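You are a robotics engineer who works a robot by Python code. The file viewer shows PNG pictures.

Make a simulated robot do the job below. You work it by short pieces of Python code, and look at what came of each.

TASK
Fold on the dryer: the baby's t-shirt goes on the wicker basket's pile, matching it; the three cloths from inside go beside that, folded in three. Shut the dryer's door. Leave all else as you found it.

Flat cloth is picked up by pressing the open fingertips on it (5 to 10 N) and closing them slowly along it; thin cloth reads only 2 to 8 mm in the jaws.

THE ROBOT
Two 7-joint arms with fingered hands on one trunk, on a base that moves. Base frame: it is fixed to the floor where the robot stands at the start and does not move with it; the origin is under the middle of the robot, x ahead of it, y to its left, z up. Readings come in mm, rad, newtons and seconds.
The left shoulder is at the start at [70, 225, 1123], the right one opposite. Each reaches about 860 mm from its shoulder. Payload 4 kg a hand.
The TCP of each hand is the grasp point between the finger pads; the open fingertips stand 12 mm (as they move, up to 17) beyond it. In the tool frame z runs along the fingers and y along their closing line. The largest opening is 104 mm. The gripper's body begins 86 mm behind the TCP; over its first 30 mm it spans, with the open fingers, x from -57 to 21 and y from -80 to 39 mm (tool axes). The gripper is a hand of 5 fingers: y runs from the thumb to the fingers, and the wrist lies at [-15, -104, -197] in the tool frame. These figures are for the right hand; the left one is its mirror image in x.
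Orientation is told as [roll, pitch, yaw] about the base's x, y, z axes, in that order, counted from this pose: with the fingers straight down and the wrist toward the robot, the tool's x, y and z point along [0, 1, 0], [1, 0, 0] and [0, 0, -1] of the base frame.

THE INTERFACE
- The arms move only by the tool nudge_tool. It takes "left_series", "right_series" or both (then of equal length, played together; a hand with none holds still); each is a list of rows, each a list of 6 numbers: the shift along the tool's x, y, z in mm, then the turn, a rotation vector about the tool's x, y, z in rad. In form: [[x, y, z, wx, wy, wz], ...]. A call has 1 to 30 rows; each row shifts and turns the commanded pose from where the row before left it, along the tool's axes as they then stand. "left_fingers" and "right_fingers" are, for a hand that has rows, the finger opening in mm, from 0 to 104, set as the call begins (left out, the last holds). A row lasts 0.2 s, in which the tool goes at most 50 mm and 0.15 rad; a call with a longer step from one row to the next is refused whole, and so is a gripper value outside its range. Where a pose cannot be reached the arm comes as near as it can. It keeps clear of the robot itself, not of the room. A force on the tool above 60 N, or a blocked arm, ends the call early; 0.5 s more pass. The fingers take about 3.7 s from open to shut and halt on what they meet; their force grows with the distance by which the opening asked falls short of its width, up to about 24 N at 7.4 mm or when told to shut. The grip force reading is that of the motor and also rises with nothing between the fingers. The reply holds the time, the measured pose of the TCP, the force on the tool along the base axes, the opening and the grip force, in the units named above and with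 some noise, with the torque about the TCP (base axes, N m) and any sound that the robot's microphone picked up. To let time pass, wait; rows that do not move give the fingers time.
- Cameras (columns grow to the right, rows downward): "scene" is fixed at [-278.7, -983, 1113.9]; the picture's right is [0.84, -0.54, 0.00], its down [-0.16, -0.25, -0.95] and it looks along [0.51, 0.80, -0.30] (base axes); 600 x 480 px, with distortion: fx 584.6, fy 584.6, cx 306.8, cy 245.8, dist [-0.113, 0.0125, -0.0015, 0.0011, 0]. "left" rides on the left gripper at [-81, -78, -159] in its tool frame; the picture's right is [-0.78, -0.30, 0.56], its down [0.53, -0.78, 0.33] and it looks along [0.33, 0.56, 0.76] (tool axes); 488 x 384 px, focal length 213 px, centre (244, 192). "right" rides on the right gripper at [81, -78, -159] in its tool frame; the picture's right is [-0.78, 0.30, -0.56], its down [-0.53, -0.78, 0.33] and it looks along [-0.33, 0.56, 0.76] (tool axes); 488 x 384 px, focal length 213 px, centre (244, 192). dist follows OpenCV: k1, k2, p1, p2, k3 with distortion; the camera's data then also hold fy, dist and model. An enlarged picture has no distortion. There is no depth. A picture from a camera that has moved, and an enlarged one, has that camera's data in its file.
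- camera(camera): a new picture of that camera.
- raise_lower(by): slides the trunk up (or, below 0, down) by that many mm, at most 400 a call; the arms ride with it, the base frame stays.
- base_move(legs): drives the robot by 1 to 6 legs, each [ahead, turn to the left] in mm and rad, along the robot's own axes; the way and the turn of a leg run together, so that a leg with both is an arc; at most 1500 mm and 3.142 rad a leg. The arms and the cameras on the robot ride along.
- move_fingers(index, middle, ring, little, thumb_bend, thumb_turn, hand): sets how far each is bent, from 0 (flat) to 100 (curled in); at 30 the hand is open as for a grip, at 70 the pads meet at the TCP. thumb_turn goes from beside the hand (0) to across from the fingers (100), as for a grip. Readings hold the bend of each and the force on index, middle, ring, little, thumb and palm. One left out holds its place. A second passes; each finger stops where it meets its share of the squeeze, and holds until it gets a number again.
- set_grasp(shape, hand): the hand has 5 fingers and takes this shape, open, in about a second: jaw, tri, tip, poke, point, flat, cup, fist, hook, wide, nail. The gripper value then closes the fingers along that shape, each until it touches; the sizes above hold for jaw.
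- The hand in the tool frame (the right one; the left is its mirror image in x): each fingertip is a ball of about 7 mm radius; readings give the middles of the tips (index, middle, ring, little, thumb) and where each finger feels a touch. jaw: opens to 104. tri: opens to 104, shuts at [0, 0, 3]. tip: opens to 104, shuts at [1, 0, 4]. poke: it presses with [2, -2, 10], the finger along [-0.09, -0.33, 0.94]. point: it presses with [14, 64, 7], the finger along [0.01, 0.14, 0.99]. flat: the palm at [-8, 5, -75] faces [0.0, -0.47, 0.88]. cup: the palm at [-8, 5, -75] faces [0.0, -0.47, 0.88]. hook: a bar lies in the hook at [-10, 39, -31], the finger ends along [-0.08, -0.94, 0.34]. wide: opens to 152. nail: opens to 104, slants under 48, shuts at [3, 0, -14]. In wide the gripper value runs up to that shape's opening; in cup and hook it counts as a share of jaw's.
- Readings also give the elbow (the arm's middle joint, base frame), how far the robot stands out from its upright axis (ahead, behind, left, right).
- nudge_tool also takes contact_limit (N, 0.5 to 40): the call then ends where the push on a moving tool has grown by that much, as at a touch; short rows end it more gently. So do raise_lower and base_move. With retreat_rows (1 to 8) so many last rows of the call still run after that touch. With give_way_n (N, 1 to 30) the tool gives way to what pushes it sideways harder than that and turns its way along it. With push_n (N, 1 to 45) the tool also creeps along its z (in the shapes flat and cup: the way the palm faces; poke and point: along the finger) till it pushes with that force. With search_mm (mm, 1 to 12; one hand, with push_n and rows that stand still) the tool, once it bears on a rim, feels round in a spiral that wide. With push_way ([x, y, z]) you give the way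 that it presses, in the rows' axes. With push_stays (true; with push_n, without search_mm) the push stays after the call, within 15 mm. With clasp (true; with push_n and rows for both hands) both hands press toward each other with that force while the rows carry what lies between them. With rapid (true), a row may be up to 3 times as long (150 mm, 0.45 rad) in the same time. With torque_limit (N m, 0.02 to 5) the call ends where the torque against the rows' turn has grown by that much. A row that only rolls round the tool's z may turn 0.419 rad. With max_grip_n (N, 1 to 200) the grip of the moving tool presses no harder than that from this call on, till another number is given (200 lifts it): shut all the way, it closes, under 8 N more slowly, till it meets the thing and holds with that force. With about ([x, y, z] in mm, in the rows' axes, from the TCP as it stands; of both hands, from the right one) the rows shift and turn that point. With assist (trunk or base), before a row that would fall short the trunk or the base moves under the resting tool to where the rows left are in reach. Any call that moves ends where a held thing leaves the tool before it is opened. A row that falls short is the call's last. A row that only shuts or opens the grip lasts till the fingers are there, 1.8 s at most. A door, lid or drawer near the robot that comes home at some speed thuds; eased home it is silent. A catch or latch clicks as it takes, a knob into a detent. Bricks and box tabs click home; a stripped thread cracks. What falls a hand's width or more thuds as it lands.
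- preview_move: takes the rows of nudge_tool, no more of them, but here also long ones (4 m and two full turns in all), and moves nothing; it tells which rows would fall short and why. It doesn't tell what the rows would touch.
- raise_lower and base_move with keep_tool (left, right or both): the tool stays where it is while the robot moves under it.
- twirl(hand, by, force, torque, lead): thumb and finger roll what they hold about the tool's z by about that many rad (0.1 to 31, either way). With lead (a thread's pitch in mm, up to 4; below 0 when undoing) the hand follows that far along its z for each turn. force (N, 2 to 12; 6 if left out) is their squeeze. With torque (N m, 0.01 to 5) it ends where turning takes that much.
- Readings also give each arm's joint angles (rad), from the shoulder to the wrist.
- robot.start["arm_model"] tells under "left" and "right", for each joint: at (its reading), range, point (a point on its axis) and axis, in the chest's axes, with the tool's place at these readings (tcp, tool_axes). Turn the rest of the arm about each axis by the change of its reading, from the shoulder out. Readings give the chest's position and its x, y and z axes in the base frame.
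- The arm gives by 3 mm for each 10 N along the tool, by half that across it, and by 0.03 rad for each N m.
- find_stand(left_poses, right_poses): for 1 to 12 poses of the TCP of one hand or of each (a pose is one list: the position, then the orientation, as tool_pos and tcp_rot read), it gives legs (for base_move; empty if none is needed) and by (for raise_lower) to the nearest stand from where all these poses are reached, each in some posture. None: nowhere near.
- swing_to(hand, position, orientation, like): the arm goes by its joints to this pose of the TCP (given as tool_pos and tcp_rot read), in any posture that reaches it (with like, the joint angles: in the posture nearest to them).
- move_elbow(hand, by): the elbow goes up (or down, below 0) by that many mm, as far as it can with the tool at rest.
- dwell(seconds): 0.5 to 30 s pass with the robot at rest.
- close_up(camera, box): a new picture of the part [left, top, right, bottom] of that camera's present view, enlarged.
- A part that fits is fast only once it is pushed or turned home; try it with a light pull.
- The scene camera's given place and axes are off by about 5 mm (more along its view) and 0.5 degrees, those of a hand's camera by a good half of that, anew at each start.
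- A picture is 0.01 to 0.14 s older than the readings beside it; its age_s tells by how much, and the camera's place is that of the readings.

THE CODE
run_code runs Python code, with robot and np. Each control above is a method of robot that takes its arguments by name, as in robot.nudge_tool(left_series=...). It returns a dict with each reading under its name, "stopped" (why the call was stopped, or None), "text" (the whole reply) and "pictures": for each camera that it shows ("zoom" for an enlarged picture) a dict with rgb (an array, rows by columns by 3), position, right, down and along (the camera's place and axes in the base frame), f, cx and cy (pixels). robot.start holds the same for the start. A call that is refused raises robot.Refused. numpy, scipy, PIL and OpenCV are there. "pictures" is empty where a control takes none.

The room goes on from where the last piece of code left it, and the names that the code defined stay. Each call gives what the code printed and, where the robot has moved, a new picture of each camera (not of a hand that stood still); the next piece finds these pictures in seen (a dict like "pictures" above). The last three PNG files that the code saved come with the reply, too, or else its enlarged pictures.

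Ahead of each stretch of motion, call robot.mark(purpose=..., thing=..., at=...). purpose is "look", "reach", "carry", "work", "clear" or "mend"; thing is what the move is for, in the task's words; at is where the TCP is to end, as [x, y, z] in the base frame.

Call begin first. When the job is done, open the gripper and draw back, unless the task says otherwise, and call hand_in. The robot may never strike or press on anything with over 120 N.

Request:
begin()

```text
The code runs in /workdir/runs/start0.
time: 0.0
left_tool_pos: [609.1, 53.8, 980.5]
left_tcp_rot: [0.009, -0.003, 0.0]
left_wrist_force: [0.0, 0.0, 0.0]
left_moment: [0.0, 0.0, 0.0]
left_opening: 103.6
left_grip_force: 0.1
left_shape: jaw
left_bend: [30.0, 30.0, 30.0, 30.0, 30.0, 97.0]
left_finger forces: [0.1, 0.0, 0.0, 0.0, 0.2, 0.0]
left_fingertips: [[-6.3, 57.9, 2.7], [11.0, 59.5, 4.4], [27.4, 60.8, -0.3], [43.1, 57.8, -19.3], [0.7, -58.5, 2.1]]
left_joint angles: [1.306, 0.346, -1.042, 1.646, 0.728, -1.709, 0.997]
left_elbow: [378.0, 320.0, 1049.0]
right_tool_pos: [277.2, -249.4, 698.2]
right_tcp_rot: [0.0, 0.002, -0.002]
right_wrist_force: [0.0, 0.0, 0.0]
right_moment: [0.0, 0.0, 0.0]
right_opening: 103.6
right_grip_force: 0.1
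right_shape: jaw
right_bend: [30.0, 30.0, 30.0, 30.0, 30.0, 97.0]
right_finger forces: [0.0, 0.0, 0.1, 0.0, 0.0, 0.0]
right_fingertips: [[6.1, 57.9, 3.0], [-11.8, 58.7, 4.3], [-28.0, 59.2, 0.8], [-43.5, 56.5, -18.9], [0.2, -59.4, 2.8]]
right_joint angles: [-0.759, 0.403, -0.003, 2.461, 0.072, -1.045, 0.363]
right_elbow: [-124.0, -354.0, 888.0]
trunk travel left (down, up): [-618.0, 322.0]
robot x, y, heading: [-1.3, 0.2, 0.001]
stands out: [680.0, 270.0, 400.0, 420.0]
chest position: [0.1, -0.2, 1122.5]
chest axes: [[1.0, 0.0, -0.0001], [0.0, 1.0, 0.0], [0.0001, 0.0, 1.0]]
at 0 s; pictures: scene, right, left
```

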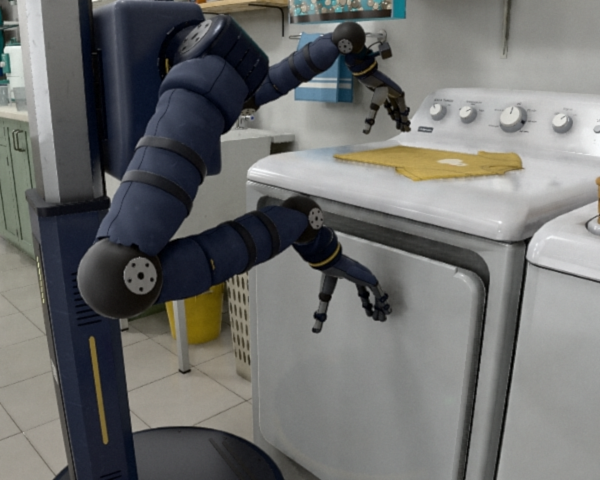

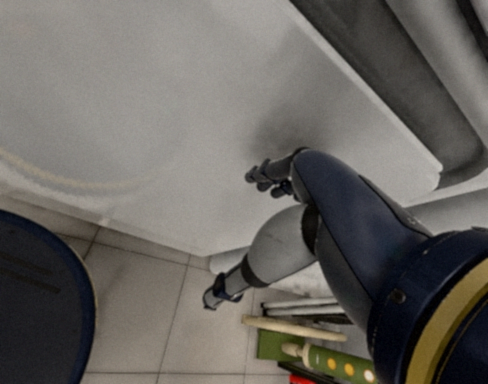

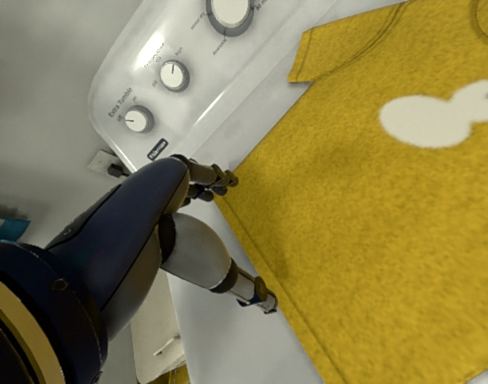

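```python
import json
print(robot.start.keys())
print({k:(v if k!='rgb' else v.shape) for k,v in robot.start['pictures']['scene'].items()})
print({k:(v if k!='rgb' else v.shape) for k,v in robot.start['pictures']['left'].items()})
print({k:(v if k!='rgb' else v.shape) for k,v in robot.start['pictures']['right'].items()})
print(robot.start['arm_model'])
print(robot.start['text'])
r=robot.close_up(camera='scene',box=[300,80,600,320])
r=robot.close_up(camera='scene',box=[220,180,600,480])
r=robot.close_up(camera='scene',box=[100,200,350,400])
```

```text
dict_keys(['stopped', 'text', 'time', 'left_tool_pos', 'left_tcp_rot', 'left_wrist_force', 'left_moment', 'left_opening', 'left_grip_force', 'left_shape', 'left_bend', 'left_finger forces', 'left_fingertips', 'left_joint angles', 'left_elbow', 'right_tool_pos', 'right_tcp_rot', 'right_wrist_force', 'right_moment', 'right_opening', 'right_grip_force', 'right_shape', 'right_bend', 'right_finger forces', 'right_fingertips', 'right_joint angles', 'right_elbow', 'trunk travel left (down, up)', 'robot x, y, heading', 'stands out', 'chest position', 'chest axes', 'pictures', 'arm_model'])
{'position': array([-278.7, -983. , 1113.9]), 'right': array([ 0.8425, -0.5387,  0.    ]), 'down': array([-0.1599, -0.2501, -0.9549]), 'along': array([ 0.5144,  0.8045, -0.2968]), 'f': 584.6, 'cx': 306.8, 'cy': 245.8, 'fy': 584.6, 'dist': array([-0.113 ,  0.0125, -0.0015,  0.0011,  0.    ]), 'model': 'radial', 'age_s': 0.074, 'rgb': (480, 600, 3)}
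{'position': array([ 530.5,  -28.5, 1138.3]), 'right': array([-0.2936, -0.7712, -0.565 ]), 'down': array([-0.7749,  0.5381, -0.3318]), 'along': array([ 0.5599,  0.3403, -0.7555]), 'f': 212.8, 'cx': 244.0, 'cy': 192.0, 'age_s': 0.077, 'rgb': (384, 488, 3)}
{'position': array([ 198.8, -169.2,  858.1]), 'right': array([ 0.2944, -0.7763,  0.5573]), 'down': array([-0.7777, -0.5335, -0.3325]), 'along': array([ 0.5555, -0.3356, -0.7608]), 'f': 212.8, 'cx': 244.0, 'cy': 192.0, 'age_s': 0.098, 'rgb': (384, 488, 3)}
{'left': {'at': [1.30533, 0.34505, -1.04161, 1.64515, 0.7271, -1.70903, 0.99606], 'range': [[-1.15192, 2.96706], [-0.40143, 2.56563], [-2.56563, 2.56563], [0.03491, 2.51327], [-2.86234, 2.86234], [-2.00713, 2.00713], [-3.00197, 3.00197]], 'point': [[69.9, 155.1, 0.1], [69.9, 225.1, 0.1], [159.8, 258.5, -24.4], [377.8, 320.4, -73.1], [430.8, 243.1, -35.0], [503.7, 67.1, 55.2], [537.0, 67.5, 11.4]], 'axis': [[0.0, -1.0, 0.0], [0.2622, 0.0, 0.965], [-0.9081, -0.3383, 0.2467], [-0.0615, -0.4751, -0.8778], [-0.3456, 0.8352, -0.4278], [-0.6684, -0.5391, -0.5125], [-0.6048, -0.0074, 0.7964]], 'slides': [False, False, False, False, False, False, False], 'tcp': [608.9, 53.9, -141.8], 'tool_axes': [[-0.0002, 1.0, 0.0092], [1.0, 0.0001, 0.0037], [0.0037, 0.0092, -1.0]]}, 'right': {'at': [-0.75869, 0.4023, -0.00297, 2.46039, 0.07121, -1.04545, 0.3632], 'range': [[-1.15192, 2.96706], [-0.40143, 2.56563], [-2.56563, 2.56563], [0.03491, 2.51327], [-2.86234, 2.86234], [-2.00713, 2.00713], [-3.00197, 3.00197]], 'point': [[69.9, -154.9, 0.1], [69.9, -224.9, 0.1], [7.2, -263.7, -66.0], [-124.5, -354.1, -234.1], [-27.1, -328.7, -244.8], [172.8, -264.2, -226.8], [205.8, -264.2, -270.8]], 'axis': [[0.0, -1.0, 0.0], [-0.7259, 0.0, 0.6879], [-0.6329, -0.3916, -0.6679], [0.2714, -0.9201, 0.2822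], [0.9483, 0.3059, 0.0852], [0.2825, -0.9352, 0.2135], [0.6009, -0.0009, -0.7993]], 'slides': [False, False, False, False, False, False, False], 'tcp': [277.0, -249.3, -424.2], 'tool_axes': [[0.0016, 1.0, 0.0], [1.0, -0.0016, -0.0011], [-0.0011, 0.0, -1.0]]}}
time: 0.0
left_tool_pos: [609.1, 53.8, 980.5]
left_tcp_rot: [0.009, -0.003, 0.0]
left_wrist_force: [0.0, 0.0, 0.0]
left_moment: [0.0, 0.0, 0.0]
left_opening: 103.6
left_grip_force: 0.1
left_shape: jaw
left_bend: [30.0, 30.0, 30.0, 30.0, 30.0, 97.0]
left_finger forces: [0.1, 0.0, 0.0, 0.0, 0.2, 0.0]
left_fingertips: [[-6.3, 57.9, 2.7], [11.0, 59.5, 4.4], [27.4, 60.8, -0.3], [43.1, 57.8, -19.3], [0.7, -58.5, 2.1]]
left_joint angles: [1.306, 0.346, -1.042, 1.646, 0.728, -1.709, 0.997]
left_elbow: [378.0, 320.0, 1049.0]
right_tool_pos: [277.2, -249.4, 698.2]
right_tcp_rot: [0.0, 0.002, -0.002]
right_wrist_force: [0.0, 0.0, 0.0]
right_moment: [0.0, 0.0, 0.0]
right_opening: 103.6
right_grip_force: 0.1
right_shape: jaw
right_bend: [30.0, 30.0, 30.0, 30.0, 30.0, 97.0]
right_finger forces: [0.0, 0.0, 0.1, 0.0, 0.0, 0.0]
right_fingertips: [[6.1, 57.9, 3.0], [-11.8, 58.7, 4.3], [-28.0, 59.2, 0.8], [-43.5, 56.5, -18.9], [0.2, -59.4, 2.8]]
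right_joint angles: [-0.759, 0.403, -0.003, 2.461, 0.072, -1.045, 0.363]
right_elbow: [-124.0, -354.0, 888.0]
trunk travel left (down, up): [-618.0, 322.0]
robot x, y, heading: [-1.3, 0.2, 0.001]
stands out: [680.0, 270.0, 400.0, 420.0]
chest position: [0.1, -0.2, 1122.5]
chest axes: [[1.0, 0.0, -0.0001], [0.0, 1.0, 0.0], [0.0001, 0.0, 1.0]]
at 0 s; pictures: 002_zoom.png, 003_zoom.png, 004_zoom.png
```

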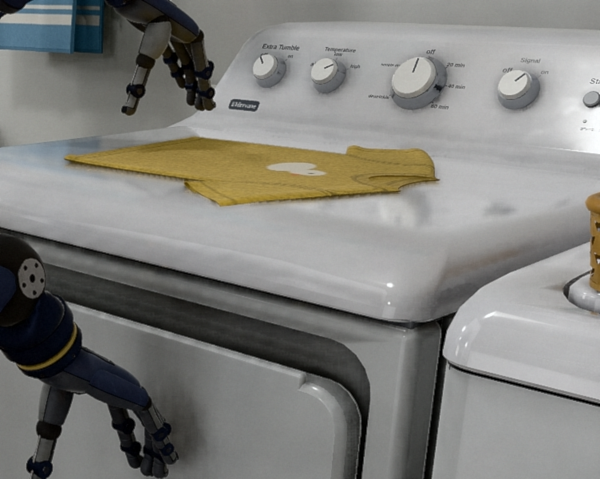

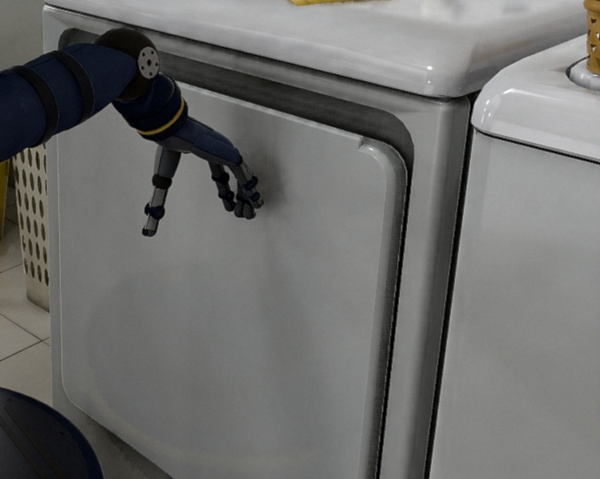

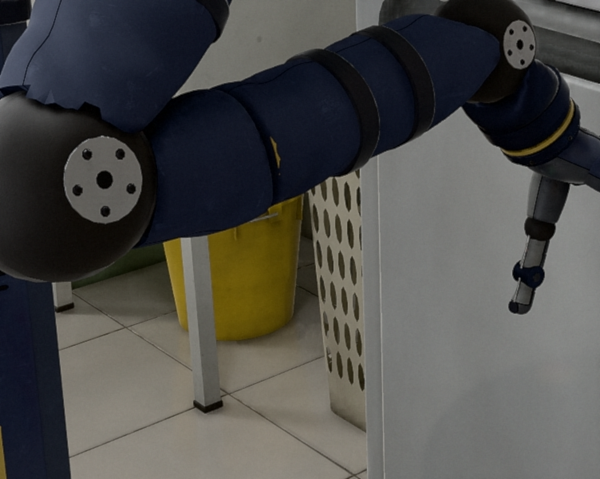

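```python
import cv2
from PIL import Image, ImageDraw
from scipy.spatial.transform import Rotation as Rot
np.set_printoptions(precision=3,suppress=True,linewidth=160)
def ray(p,uv):
    u,v=uv
    f=p['f']; fy=p.get('fy',f)
    if p.get('dist') is not None and np.any(p['dist']):
        K=np.array([[f,0,p['cx']],[0,fy,p['cy']],[0,0,1.]])
        x,y=cv2.undistortPoints(np.array([[[u,v]]],float),K,np.array(p['dist'],float))[0,0]
    else:
        x=(u-p['cx'])/f;y=(v-p['cy'])/fy
    d=np.array(p['along'])+x*np.array(p['right'])+y*np.array(p['down'])
    return np.array(p['position'],float),d/np.linalg.norm(d)
def onz(p,uv,z):
    o,d=ray(p,uv); return o+d*(z-o[2])/d[2]
def onx(p,uv,x):
    o,d=ray(p,uv); return o+d*(x-o[0])/d[0]
def ony(p,uv,y):
    o,d=ray(p,uv); return o+d*(y-o[1])/d[1]
def tri(*obs):
    A=np.zeros((3,3));b=np.zeros(3);L=[]
    for p,uv in obs:
        o,d=ray(p,uv);M=np.eye(3)-np.outer(d,d);A+=M;b+=M@o;L.append((o,M))
    X=np.linalg.solve(A,b)
    return X,[round(float(np.linalg.norm(M@(X-o))),1) for o,M in L]
def proj(p,X):
    X=np.atleast_2d(np.array(X,float))-np.array(p['position'])
    c=np.stack([X@p['right'],X@p['down'],X@p['along']],1)
    x=c[:,0]/c[:,2];y=c[:,1]/c[:,2]
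    if p.get('dist') is not None and np.any(p['dist']):
        k1,k2,p1,p2,k3=p['dist'];r2=x*x+y*y
        s=1+k1*r2+k2*r2**2+k3*r2**3
        x,y=x*s+2*p1*x*y+p2*(r2+2*x*x),y*s+p1*(r2+2*y*y)+2*p2*x*y
    return np.stack([p['f']*x+p['cx'],p.get('fy',p['f'])*y+p['cy']],1)
def ortho(p,z,x0,x1,y0,y1,s=1.5,grid=50,name=None):
    # top view: up = +x, left = +y
    H=int((x1-x0)*s);W=int((y1-y0)*s)
    jj,ii=np.meshgrid(np.arange(W),np.arange(H))
    X=np.stack([x1-ii/s,y1-jj/s,np.full(ii.shape,float(z))],-1).reshape(-1,3)
    uv=proj(p,X).reshape(H,W,2).astype(np.float32)
    front=((X-p['position'])@p['along']).reshape(H,W)>1
    uv[~front]=-1
    im=cv2.remap(np.ascontiguousarray(p['rgb']),uv[...,0],uv[...,1],cv2.INTER_CUBIC)
    if grid:
        I=Image.fromarray(im);D=ImageDraw.Draw(I,'RGBA')
        for x in range(int(np.ceil(x0/grid))*grid,int(x1)+1,grid):
            D.line([(0,(x1-x)*s),(W,(x1-x)*s)],fill=(255,0,0,70));D.text((2,(x1-x)*s-10),str(x),fill=(255,0,0,255))
        for y in range(int(np.ceil(y0/grid))*grid,int(y1)+1,grid):
            D.line([((y1-y)*s,0),((y1-y)*s,H)],fill=(0,0,255,70));D.text(((y1-y)*s+2,2),str(y),fill=(0,0,255,255))
        im=np.array(I)
    if name: Image.fromarray(im).save(name)
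    return im
def save(p,name,k=2):
    im=p['rgb'] if isinstance(p,dict) else p
    Image.fromarray(im).resize((int(im.shape[1]*k),int(im.shape[0]*k)),Image.LANCZOS).save(name)
S0=robot.start['pictures']['scene'];L0=robot.start['pictures']['left'];R0=robot.start['pictures']['right']
zl=robot.close_up(camera='left',box=[0,0,488,384])['pictures']['zoom']
print({k:(v if k!='rgb' else v.shape) for k,v in zl.items()})
zs=robot.close_up(camera='scene',box=[320,100,540,200])['pictures']['zoom']
print({k:(v if k!='rgb' else v.shape) for k,v in zs.items()})
zs2=robot.close_up(camera='scene',box=[500,140,600,280])['pictures']['zoom']
```

```text
{'position': array([ 530.5,  -28.5, 1138.3]), 'right': array([-0.294, -0.771, -0.565]), 'down': array([-0.775,  0.538, -0.332]), 'along': array([ 0.56 ,  0.34 , -0.755]), 'f': 212.8, 'cx': 244.0, 'cy': 192.0, 'age_s': 0.077, 'rgb': (384, 488, 3)}
{'position': array([-278.7, -983. , 1113.9]), 'right': array([ 0.843, -0.539,  0.   ]), 'down': array([-0.16 , -0.25 , -0.955]), 'along': array([ 0.514,  0.804, -0.297]), 'f': 1555.5, 'cx': -35.4, 'cy': 498.6, 'age_s': 0.074, 'rgb': (479, 600, 3)}
at 0 s; pictures: 005_zoom.png, 006_zoom.png, 007_zoom.png
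```

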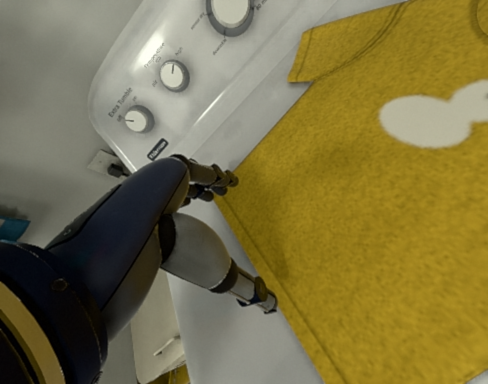

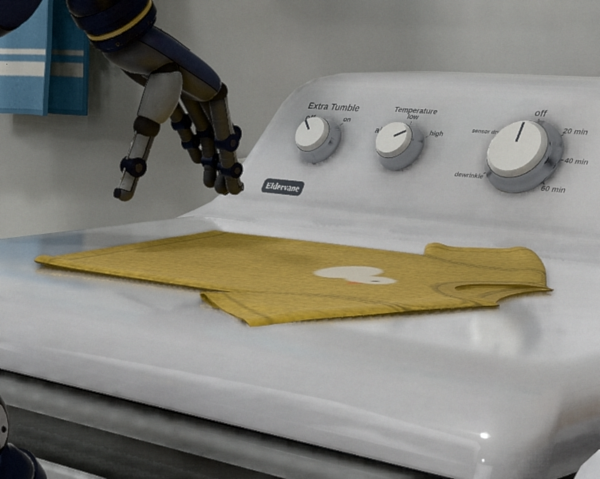

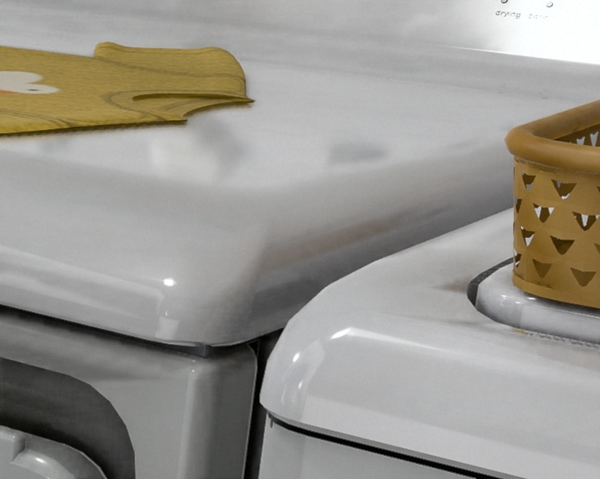

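```python
print('sleeve far lower',tri((L0,(289,81)),(zs,(424,254))))
print('sleeve far upper',tri((L0,(304,32)),(zs,(430,243))))
print('knob1',tri((L0,(134,120)),(zs,(311,131))))
print('knob2',tri((L0,(172,75)),(zs,(392,139))))
print('label',tri((L0,(158,150)),(zs,(283,187))))
print('duck tail',tri((L0,(379,117)),(zs,(316,271))))
print('hem far',tri((L0,(214,198)),(zs,(218,231))))
for z in (905,915):
  print(z)
  for uv in [(35,260),(218,231),(424,254),(430,243),(530,247),(553,290),(498,306),(248,325),(201,294)]:
    print(uv,onz(zs,uv,z))
ortho(L0,912,350,950,-400,300,1.2,name='a.png');ortho(zs,912,350,950,-400,300,1.2,name='b.png')
```

```text
sleeve far lower (array([797.535, -55.87 , 920.794]), [8.5, 8.5])
sleeve far upper (array([779.406, -88.753, 951.939]), [27.1, 27.1])
knob1 (array([ 879.287,  175.307, 1007.137]), [5.9, 5.9])
knob2 (array([ 885.367,   74.403, 1006.785]), [6.7, 6.7])
label (array([864.584, 195.212, 948.851]), [4.5, 4.5])
duck tail (array([649.04 , -87.234, 926.973]), [18.4, 18.4])
hem far (array([710.81 , 119.601, 921.853]), [3.0, 3.0])
905
(35, 260) [523.202 154.395 905.   ]
(218, 231) [791.866 214.637 905.   ]
(424, 254) [844.364  -7.574 905.   ]
(430, 243) [905.117  39.05  905.   ]
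(530, 247) [963.579 -30.349 905.   ]
(553, 290) [ 779.195 -197.796  905.   ]
(498, 306) [ 684.23  -221.713  905.   ]
(248, 325) [ 474.347 -176.668  905.   ]
(201, 294) [530.881 -61.093 905.   ]
915
(35, 260) [484.815  99.948 915.   ]
(218, 231) [740.619 157.306 915.   ]
(424, 254) [790.603 -54.267 915.   ]
(430, 243) [848.448  -9.876 915.   ]
(530, 247) [904.111 -75.952 915.   ]
(553, 290) [ 728.553 -235.383  915.   ]
(498, 306) [ 638.134 -258.156  915.   ]
(248, 325) [ 438.299 -215.267  915.   ]
(201, 294) [ 492.127 -105.224  915.   ]
at 0 s; pictures: a.png, b.png
```

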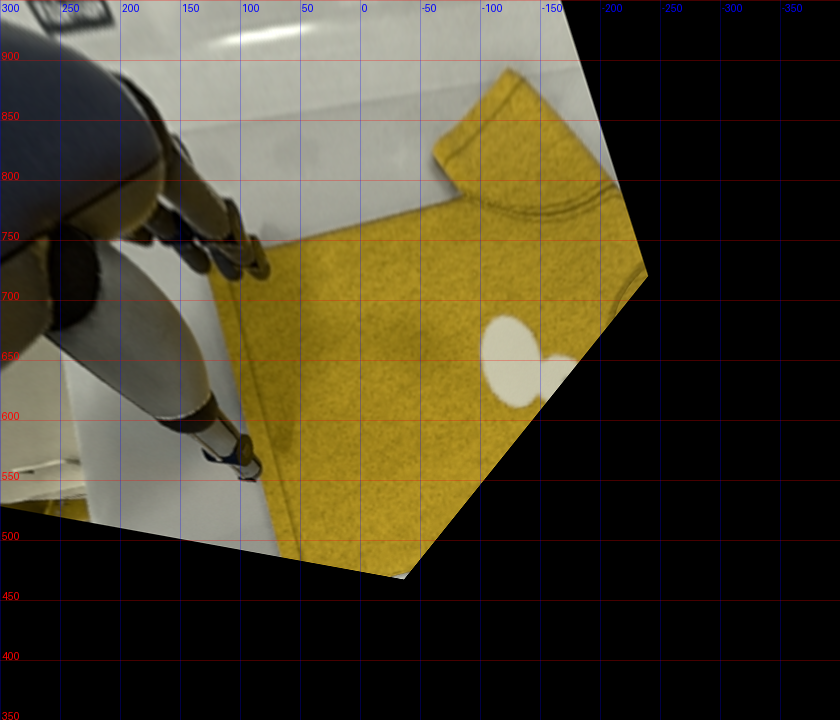

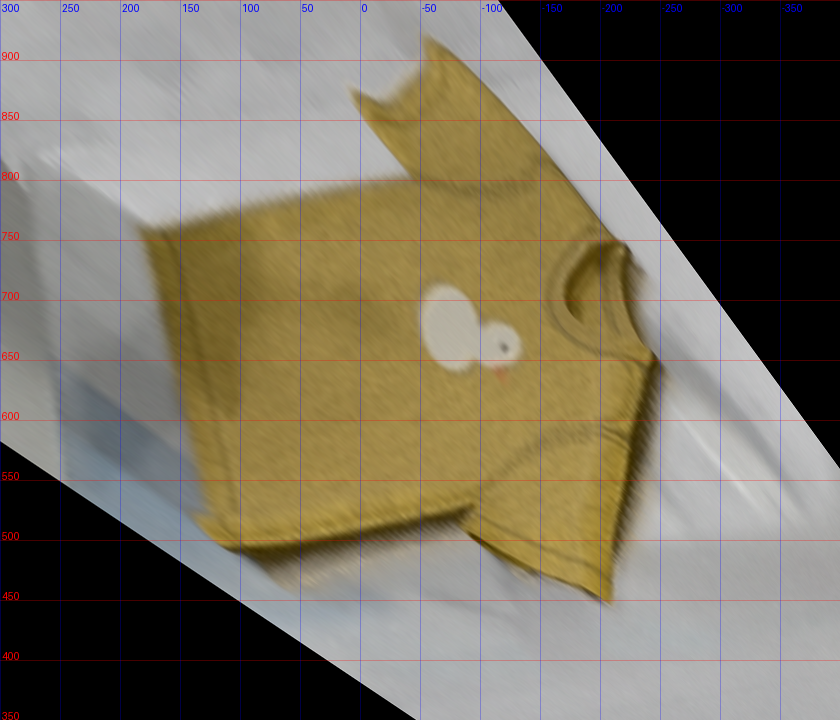

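```python
z1=robot.close_up(camera='scene',box=[400,220,540,330])['pictures']['zoom']
z2=robot.close_up(camera='scene',box=[230,150,350,250])['pictures']['zoom']
z3=robot.close_up(camera='right',box=[270,0,488,220])['pictures']['zoom']
```

```text
at 0 s; pictures: 008_zoom.png, 009_zoom.png, 010_zoom.png
```

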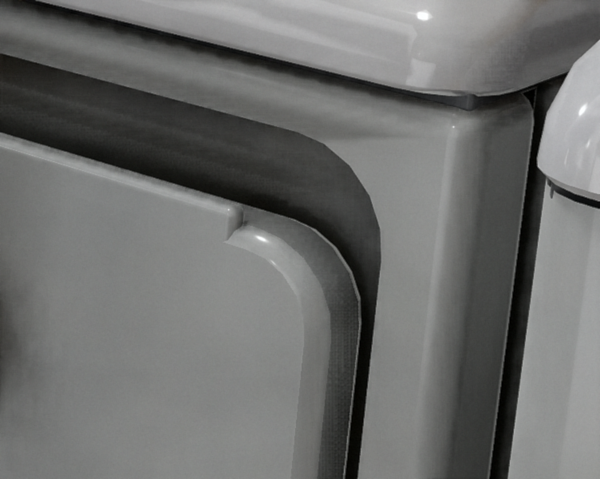

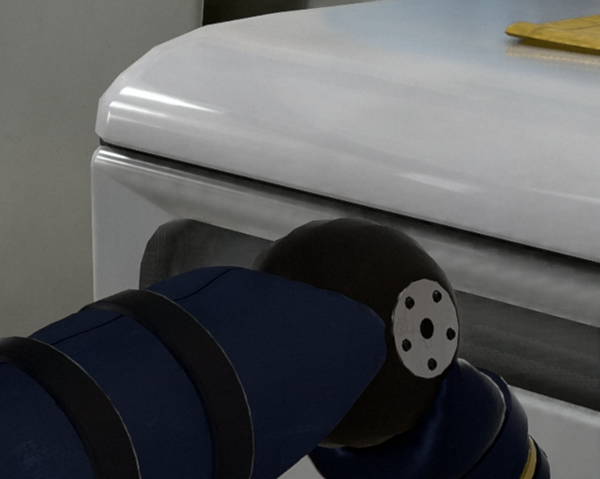

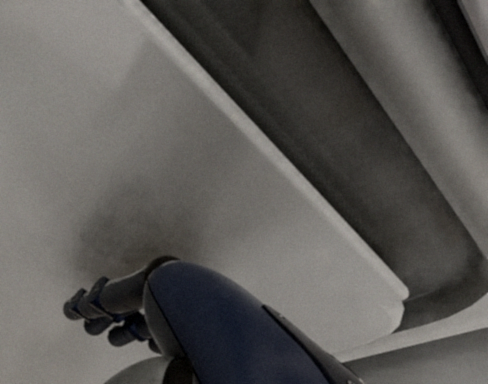

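```python
z4=robot.close_up(camera='scene',box=[220,370,360,480])['pictures']['zoom']
z5=robot.close_up(camera='right',box=[0,120,300,384])['pictures']['zoom']
z6=robot.close_up(camera='right',box=[200,220,420,384])['pictures']['zoom']
```

```text
at 0 s; pictures: 011_zoom.png, 012_zoom.png, 013_zoom.png
```

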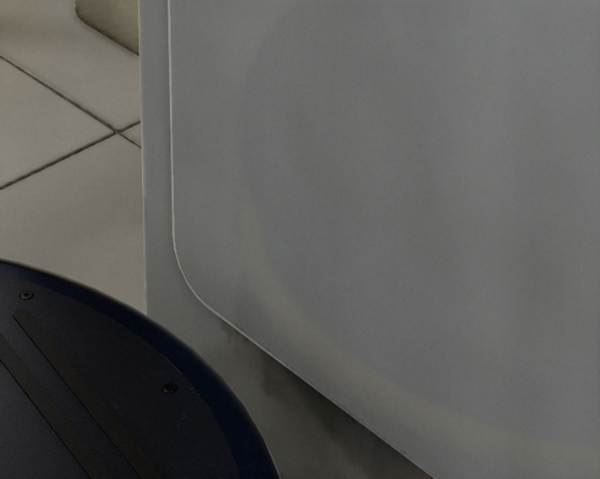

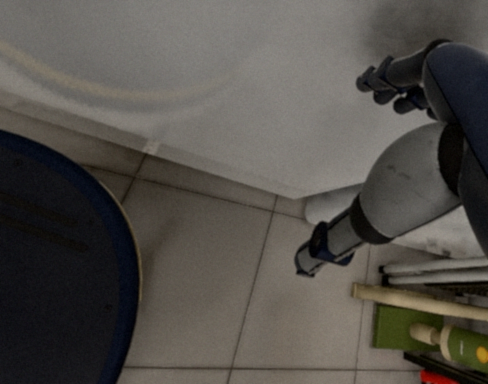

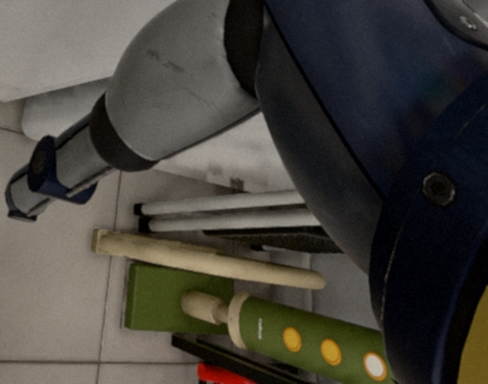

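```python
print('lip right end',tri((z1,(236,208)),(z3,(406,293))))
print('lip right end base',tri((z1,(226,241)),(z3,(389,301))))
# lip line: intersect planes
def plane(p,a,b):
    o,d1=ray(p,a);_,d2=ray(p,b);n=np.cross(d1,d2);n/=np.linalg.norm(n);return n,n@o
def line2(p,a,b,q,c,d):
    n1,c1=plane(p,a,b);n2,c2=plane(q,c,d)
    dd=np.cross(n1,n2);dd/=np.linalg.norm(dd)
    X=np.linalg.solve(np.array([n1,n2,[0,1,0]]),[c1,c2,0]);return X,dd
print('lip',line2(z1,(0,134),(232,203),z3,(139,0),(404,287)))
print('recess top',line2(z1,(0,54),(290,131),z3,(310,0),(476,252)))
print('seam',line2(z1,(110,0),(400,89),z3,(458,0),(487,48)))
for uv in [(101,146),(599,265)]: print(onz(z2,uv,860))
for uv in [(110,0),(400,89),(470,103)]: print(onz(z1,uv,860))
print('floor')
for uv in [(0,105),(160,157),(300,197)]: print(onz(z5,uv,0), onz(z5,uv,30))
ortho(R0,0,-400,900,-1400,500,0.5,100,name='a.png');ortho(S0,0,-400,1400,-600,1600,0.4,100,name='b.png')
```

```text
lip right end (array([ 389.828, -378.326,  810.762]), [4.1, 4.1])
lip right end base (array([ 386.786, -378.165,  800.5  ]), [6.5, 6.5])
lip (array([275.516,   0.   , 831.291]), array([ 0.145, -0.989,  0.001]))
recess top (array([305.087,   0.   , 851.779]), array([ 0.182, -0.983, -0.012]))
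seam (array([412.086,   0.   , 864.762]), array([-0.109, -0.993,  0.036]))
[320.598 203.535 860.   ]
[ 372.916 -124.272  860.   ]
[ 422.161 -271.055  860.   ]
[ 420.52  -423.027  860.   ]
[ 427.646 -448.319  860.   ]
floor
[331.975 170.23    0.   ] [327.319 158.363  30.   ]
[ 374.266 -122.926    0.   ] [ 368.131 -124.544   30.   ]
[ 441.746 -488.715    0.   ] [ 433.252 -477.545   30.   ]
at 0 s; pictures: a.png, b.png
```

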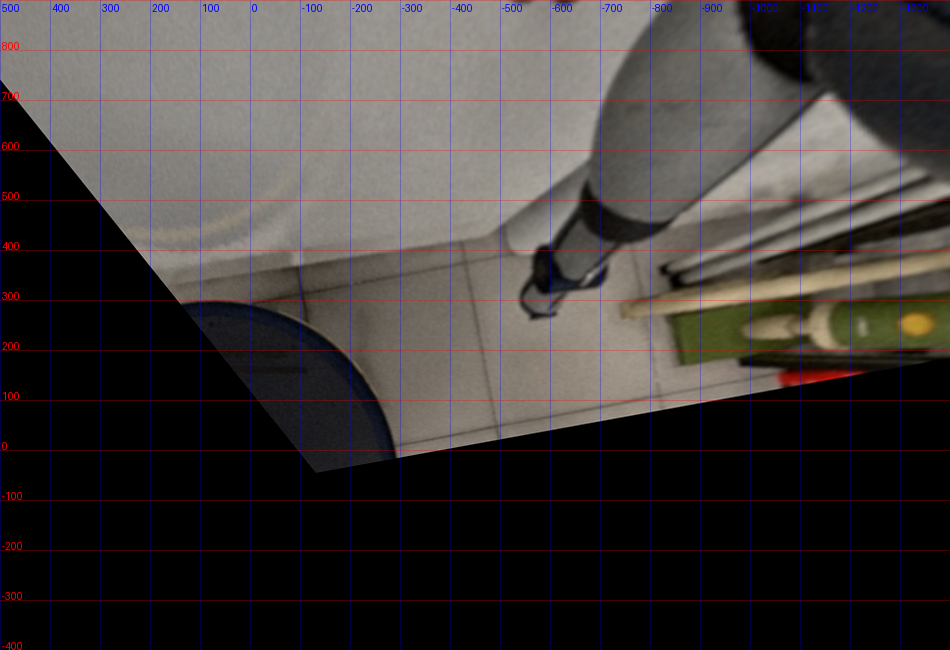

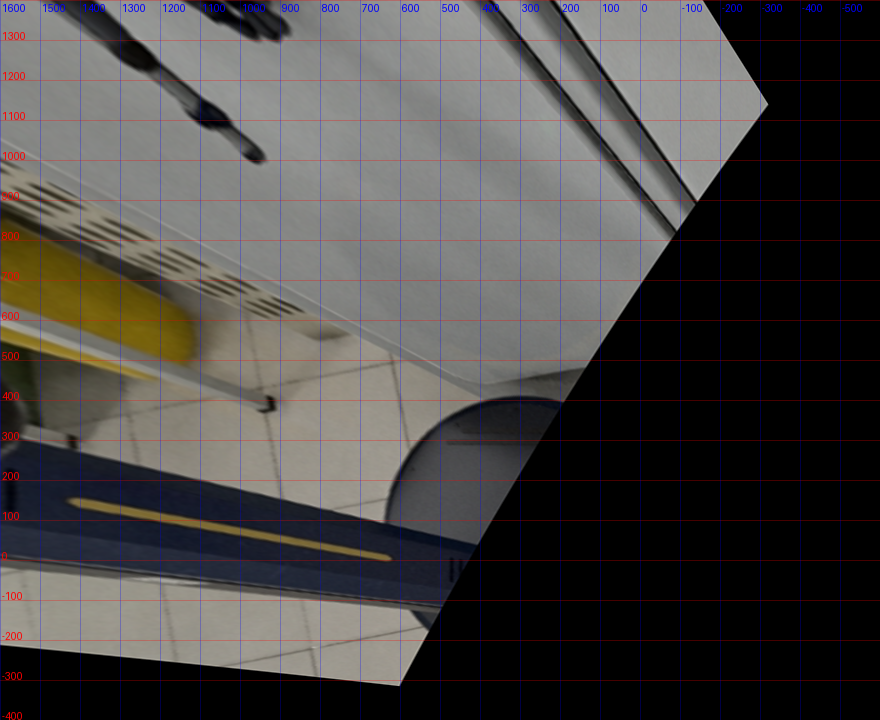

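```python
from scipy.optimize import least_squares
from scipy.spatial.transform import Slerp
TH=0.187
U=np.array([np.cos(TH),np.sin(TH),0]);V=np.array([-np.sin(TH),np.cos(TH),0]);Z=np.array([0,0,1.])
def W(u,v,z): return u*U+v*V+z*Z
def Dv(X): X=np.array(X,float);return np.array([X@U,X@V,X@Z]).T
RB=np.array([[0,1,0],[1,0,0],[0,0,-1.]]).T
def RM(rpy): return Rot.from_euler('xyz',rpy).as_matrix()@RB
def RPY(R): return Rot.from_matrix(R@RB.T).as_euler('xyz')
last=dict(robot.start)
def upd(r):
    global last
    for k,v in r.items():
        if k!='pictures': last[k]=v
    return r
def pose(h): return np.array(last[h+'_tool_pos'],float),RM(last[h+'_tcp_rot'])
def brief(r,hs=('left','right')):
    print('t',r.get('time'),'stopped',r.get('stopped'))
    for h in hs:
        if h+'_tool_pos' in r:
            print(h,np.array(r[h+'_tool_pos']),'D',Dv(r[h+'_tool_pos']).round(1),np.array(r[h+'_tcp_rot']),'F',r.get(h+'_wrist_force'),'open',r.get(h+'_opening'),'grip',r.get(h+'_grip_force'),'ff',r.get(h+'_finger forces'),'elb',r.get(h+'_elbow'))
    for k in r:
        if 'sound' in k or 'heard' in k: print(k,r[k])
def rows_from(p0,R0,poses):
    out=[]
    for p,R in poses:
        out.append([float(a) for a in list(R0.T@(p-p0))+list(Rot.from_matrix(R0.T@R).as_rotvec())]);p0,R0=p,R
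    return out
def densify(p0,R0,wps,step=40,astep=0.13,n=None,smooth=True):
    # wps: list of (p,R); a path through them, corners rounded
    P=[np.array(p0,float)]+[np.array(w[0],float) for w in wps];Rs=[R0]+[w[1] for w in wps]
    c=[0]
    for i in range(1,len(P)):
        a=Rot.from_matrix(Rs[i-1].T@Rs[i]).magnitude()
        c.append(c[-1]+max(np.linalg.norm(P[i]-P[i-1])/step,a/astep,1e-3))
    c=np.array(c)
    if n is None: n=max(1,int(np.ceil(c[-1])))
    t=np.linspace(0,c[-1],n+1)
    PP=np.stack([np.interp(t,c,np.array(P)[:,k]) for k in range(3)],1)
    if smooth and n>2:
        Q=PP.copy();Q[1:-1]=.25*PP[:-2]+.5*PP[1:-1]+.25*PP[2:];PP=Q
    RR=Slerp(c,Rot.from_matrix(np.array(Rs)))(np.clip(t,0,c[-1])).as_matrix()
    return list(zip(PP[1:],RR[1:]))
def plan(left=None,right=None,step=40,astep=0.13,n=None,smooth=True):
    d={h:w for h,w in (('left',left),('right',right)) if w is not None}
    if n is None: n=max(len(densify(*pose(h),w,step,astep)) for h,w in d.items())
    return {h+'_series':rows_from(*pose(h),densify(*pose(h),w,step,astep,n,smooth)) for h,w in d.items()}
def go(left=None,right=None,step=40,astep=0.13,n=None,smooth=True,quiet=False,**kw):
    s=plan(left,right,step,astep,n,smooth)
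    N=len(next(iter(s.values())))
    k=int(np.ceil(N/30));m=int(np.ceil(N/k))
    for i in range(0,N,m):
        r=upd(robot.nudge_tool(**{a:b[i:i+m] for a,b in s.items()},**kw))
        if r['stopped']: break
    if not quiet: brief(r,[h for h,w in (('left',left),('right',right)) if w is not None])
    return r
def prev(left=None,right=None,step=40,astep=0.13):
    s=plan(left,right,step,astep)
    if len(next(iter(s.values())))>30: s=plan(left,right,n=30)
    r=robot.preview_move(**s);print(r['text']);return r
AM=robot.start['arm_model']
def fk(h,q,full=False):
    m=AM[h];R=np.eye(3);t=np.zeros(3);pts=[]
    for i in range(7):
        a=np.array(m['axis'][i]);a=a/np.linalg.norm(a);p=np.array(m['point'][i])
        pts.append(R@p+t)
        Ri=Rot.from_rotvec(a*(q[i]-m['at'][i])).as_matrix()
        t=R@(p-Ri@p)+t;R=R@Ri
    P=R@np.array(m['tcp'])+t;RR=R@np.array(m['tool_axes']).T
    return (P,RR,np.array(pts)) if full else (P,RR)
def ik(h,p,R,base=(0,0,0),cz=1122.5,q0=None,tries=4,seed=0):
    Rb=Rot.from_euler('z',base[2]).as_matrix();o=np.array([base[0],base[1],cz])
    pl=Rb.T@(np.array(p)-o);Rl=Rb.T@R
    rg=np.array(AM[h]['range']);mid=rg.mean(1);half=(rg[:,1]-rg[:,0])/2
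    def f(q):
        P,RR=fk(h,q)
        return np.r_[(P-pl),300*Rot.from_matrix(RR@Rl.T).as_rotvec(),1.5*((q-mid)/half)**3]
    rs=np.random.RandomState(seed);best=None
    for k in range(tries):
        qq=np.array(q0 if q0 is not None else AM['left']['at']) if k==0 else mid+half*rs.uniform(-.6,.6,7)
        s=least_squares(f,np.clip(qq,rg[:,0]+.04,rg[:,1]-.04),bounds=(rg[:,0]+.03,rg[:,1]-.03),max_nfev=60)
        if best is None or s.cost<best.cost: best=s
    q=best.x;e=np.linalg.norm(f(q)[:6]);pts=fk(h,q,True)[2]
    return q,e,np.min(half-abs(q-mid)),Rb@pts[3]+o
print(Dv([389.8,-378.3,810]),Dv([320.6,203.5,860]),Dv([427,-448,860]))
print('basket corner',onz(zs2,(515,285),925),Dv(onz(zs2,(515,285),925)))
for cz in (1122,1222,1322,1422):
    print(cz,ik('right',[500,-560,1200],RM([0,0,0]),cz=cz),)
    print(cz,ik('right',[600,-200,925],RM([0,0,0]),cz=cz),)
    print(cz,ik('left',[750,100,925],RM([0,0,0]),cz=cz),)
```

```text
[ 312.674 -444.173  810.   ] [352.844 140.349 860.   ] [ 336.267 -519.574  860.   ]
basket corner [ 415.16  -591.067  925.   ] [ 298.036 -657.946  925.   ]
1122 (array([-0.267,  1.987,  0.64 ,  1.196,  1.924, -1.38 , -0.113]), np.float64(0.004852804252469799), np.float64(0.5788544211683284), array([ 123.453, -521.96 , 1257.088]))
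1122 (array([ 1.408,  0.836, -1.357,  1.815,  0.952, -1.319,  1.001]), np.float64(0.022698551278878393), np.float64(0.6881534182516083), array([ 303.306, -456.629, 1088.078]))
1122 (array([ 1.467,  0.264, -1.342,  0.961,  0.954, -1.178,  0.737]), np.float64(0.0015130032484735065), np.float64(0.6656521569477283), array([ 392.209,  292.393, 1093.249]))
1222 (array([-0.131,  1.82 ,  0.389,  1.432,  1.817, -1.204, -0.044]), np.float64(0.002962622637279249), np.float64(0.745564220527885), array([  99.83 , -542.869, 1307.738]))
1222 (array([ 1.146,  0.808, -1.311,  1.767,  0.738, -1.2  ,  1.023]), np.float64(0.0013999245293165265), np.float64(0.746582362026003), array([ 292.571, -450.116, 1127.075]))
1222 (array([ 1.269,  0.226, -1.262,  0.893,  0.78 , -1.055,  0.734]), np.float64(0.0015917444391208035), np.float64(0.6275990121375683), array([ 382.801,  280.453, 1131.144]))
1322 (array([ 0.715,  1.543, -0.462,  1.557,  1.546, -1.178, -0.002]), np.float64(0.012265450357395166), np.float64(0.829181859207414), array([  95.341, -554.57 , 1320.079]))
1322 (array([ 0.826,  0.707, -1.128,  1.621,  0.514, -1.09 ,  0.945]), np.float64(0.0008704829198701166), np.float64(0.8925698990587212), array([ 268.845, -425.524, 1150.331]))
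1322 (array([ 1.129,  0.117, -1.223,  0.65 ,  0.683, -0.846,  0.682]), np.float64(0.005620333642514403), np.float64(0.5187032843867959), array([ 371.005,  244.974, 1187.252]))
1422 (array([ 0.393,  1.593, -0.491,  1.581,  1.59 , -0.828,  0.   ]), np.float64(0.014716876770889887), np.float64(0.9319115260480357), array([  86.98 , -555.08 , 1426.914]))
1422 (array([ 0.596,  0.547, -0.958,  1.372,  0.333, -0.911,  0.829]), np.float64(0.0003842022946484535), np.float64(0.9482987758124366), array([ 242.416, -382.569, 1188.193]))
1422 (array([ 1.071, -0.107, -1.352,  0.127,  0.895, -0.487,  0.506]), np.float64(15.863631465727211), np.float64(0.09258082371821552), array([ 358.087,  170.368, 1269.796]))
at 0 s; pictures: none, as the robot has not moved
```

```python
R_=RM([0,0,0])
wp=[([262,-370,735],R_),([268,-460,880],R_),([320,-490,1010],R_),([400,-490,1060],R_)]
r=prev(right=wp)
```

```text
every row is in reach
right fingertips at the last pose, as now bent (base frame): [[458.0, -484.0, 1057.0], [459.0, -501.0, 1056.0], [459.0, -518.0, 1060.0], [457.0, -533.0, 1079.0], [341.0, -490.0, 1058.0]]
at 0 s; pictures: scene
```

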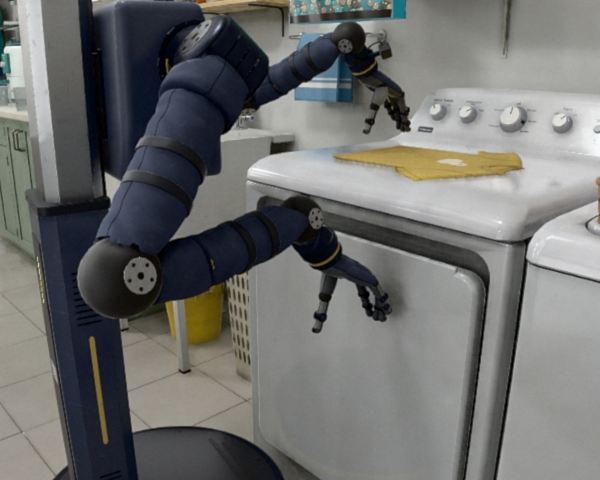

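```python
robot.mark(purpose='look',thing="the wicker basket's pile",at=[400,-490,1220])
r=go(right=wp)
if not r['stopped']:
    r=upd(robot.raise_lower(by=160));brief(r)
print(r['text'])
```

```text
t 3.3 stopped None
right [ 400.4 -490.2 1060.2] D [ 302.3 -556.1 1060.2] [ 0.002  0.005 -0.002] F [-1.5, -2.0, -0.5] open 103.6 grip 0.1 ff [0.0, 0.0, 0.0, 0.0, 0.0, 0.1] elb [45.0, -552.0, 1082.0]
t 5.8 stopped None
left [ 609.    53.5 1140. ] D [ 608.3  -60.7 1140. ] [ 0.011 -0.003  0.   ] F [0.3, 1.6, 1.4] open 103.6 grip 0.0 ff [0.1, 0.1, 0.0, 0.0, 0.0, 0.1] elb [378.0, 320.0, 1208.0]
right [ 400.4 -490.8 1219.4] D [ 302.2 -556.7 1219.4] [ 0.002  0.    -0.002] F [-1.3, -1.4, 1.1] open 103.6 grip 0.1 ff [0.0, 0.1, 0.1, 0.0, 0.0, 0.0] elb [42.0, -552.0, 1243.0]
time: 5.8
left_tool_pos: [609.0, 53.5, 1140.0]
left_tcp_rot: [0.011, -0.003, 0.0]
left_wrist_force: [0.3, 1.6, 1.4]
left_moment: [-0.11, 0.24, -0.19]
left_opening: 103.6
left_grip_force: 0.0
left_shape: jaw
left_bend: [30.0, 30.0, 30.0, 30.0, 30.0, 97.0]
left_finger forces: [0.1, 0.1, 0.0, 0.0, 0.0, 0.1]
left_fingertips: [[-6.3, 57.9, 2.7], [11.0, 59.5, 4.4], [27.4, 60.8, -0.3], [43.1, 57.8, -19.3], [0.7, -58.5, 2.1]]
left_joint angles: [1.302, 0.344, -1.037, 1.648, 0.723, -1.712, 0.993]
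left_elbow: [378.0, 320.0, 1208.0]
right_tool_pos: [400.4, -490.8, 1219.4]
right_tcp_rot: [0.002, 0.0, -0.002]
right_wrist_force: [-1.3, -1.4, 1.1]
right_moment: [0.15, -0.06, 0.25]
right_opening: 103.6
right_grip_force: 0.1
right_shape: jaw
right_bend: [30.0, 30.0, 30.0, 30.0, 30.0, 97.0]
right_finger forces: [0.0, 0.1, 0.1, 0.0, 0.0, 0.0]
right_fingertips: [[6.1, 57.9, 3.0], [-11.8, 58.7, 4.3], [-28.0, 59.2, 0.8], [-43.5, 56.5, -18.9], [0.2, -59.4, 2.8]]
right_joint angles: [-0.724, 1.367, 1.312, 1.983, 1.51, -1.531, 0.218]
right_elbow: [42.0, -552.0, 1243.0]
trunk travel left (down, up): [-778.0, 162.0]
robot x, y, heading: [-1.3, 0.2, 0.001]
stands out: [680.0, 270.0, 400.0, 610.0]
chest position: [0.6, -0.4, 1282.2]
chest axes: [[1.0, 0.0, -0.0005], [0.0, 1.0, 0.0003], [0.0005, -0.0003, 1.0]]
at 6 s; pictures: scene, right, left
```

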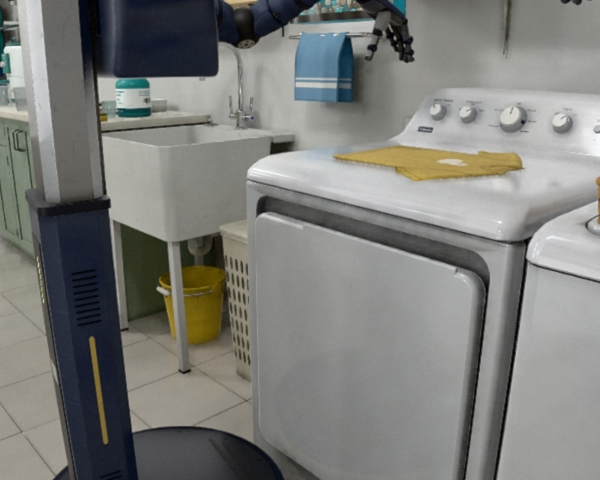

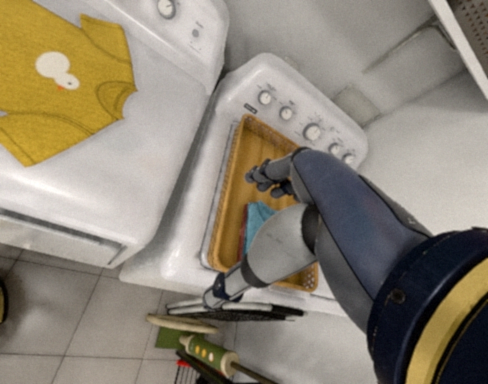

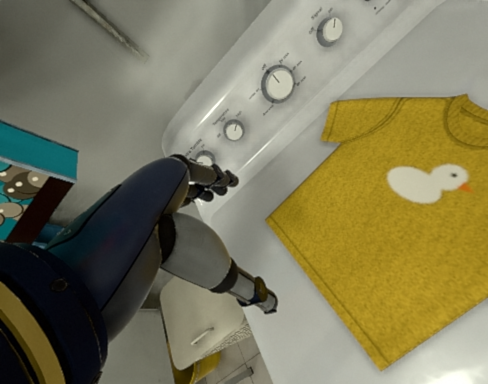

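```python
R1=seen['right'];L1=seen['left'];S1=seen['scene']
def orthoD(p,z,u0,u1,v0,v1,s=1.5,grid=50,name=None):
    q=dict(p);M=np.array([U,V,Z])
    for k in('position','right','down','along'): q[k]=M@np.array(p[k])
    return ortho(q,z,u0,u1,v0,v1,s,grid,name)
zr=robot.close_up(camera='right',box=[180,90,380,320])['pictures']['zoom']
save(zr,'c.png',2)
orthoD(R1,920,250,1050,-1300,200,0.8,name='a.png');orthoD(L1,920,300,950,-500,200,1.4,name='b.png')
print(Dv(onz(R1,(260,225),950)))
print('hem far',tri((L1,(266,219)),(zs,(218,231)),(L0,(214,198))))
print('hem near',tri((L1,(381,371)),(zs,(35,260))))
print('duck eye',tri((L1,(454,174)),(R1,(73,82)),(zs,(376,281))))
print('far sleeve',tri((L1,(321,141)),(R1,(81,15)),(L0,(289,81))))
print('far sleeve',tri((L1,(331,101)),(R1,(119,25)),(L0,(304,32))))
print('near sleeve',tri((zs,(248,325)),(R1,(25,167))))
```

```text
[ 441.271 -771.4    950.   ]
hem far (array([714.499, 119.011, 921.551]), [6.2, 6.1, 0.7])
hem near (array([453.429,  51.949, 923.011]), [2.1, 2.1])
duck eye (array([ 629.272, -161.328,  924.379]), [3.1, 9.0, 9.5])
far sleeve (array([805.867, -59.391, 924.43 ]), [4.0, 4.0, 0.7])
far sleeve (array([ 864.293, -117.151,  929.827]), [1.7, 0.9, 0.9])
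near sleeve (array([ 442.781, -217.63 ,  914.285]), [4.9, 4.9])
at 6 s; pictures: c.png, a.png, b.png
```

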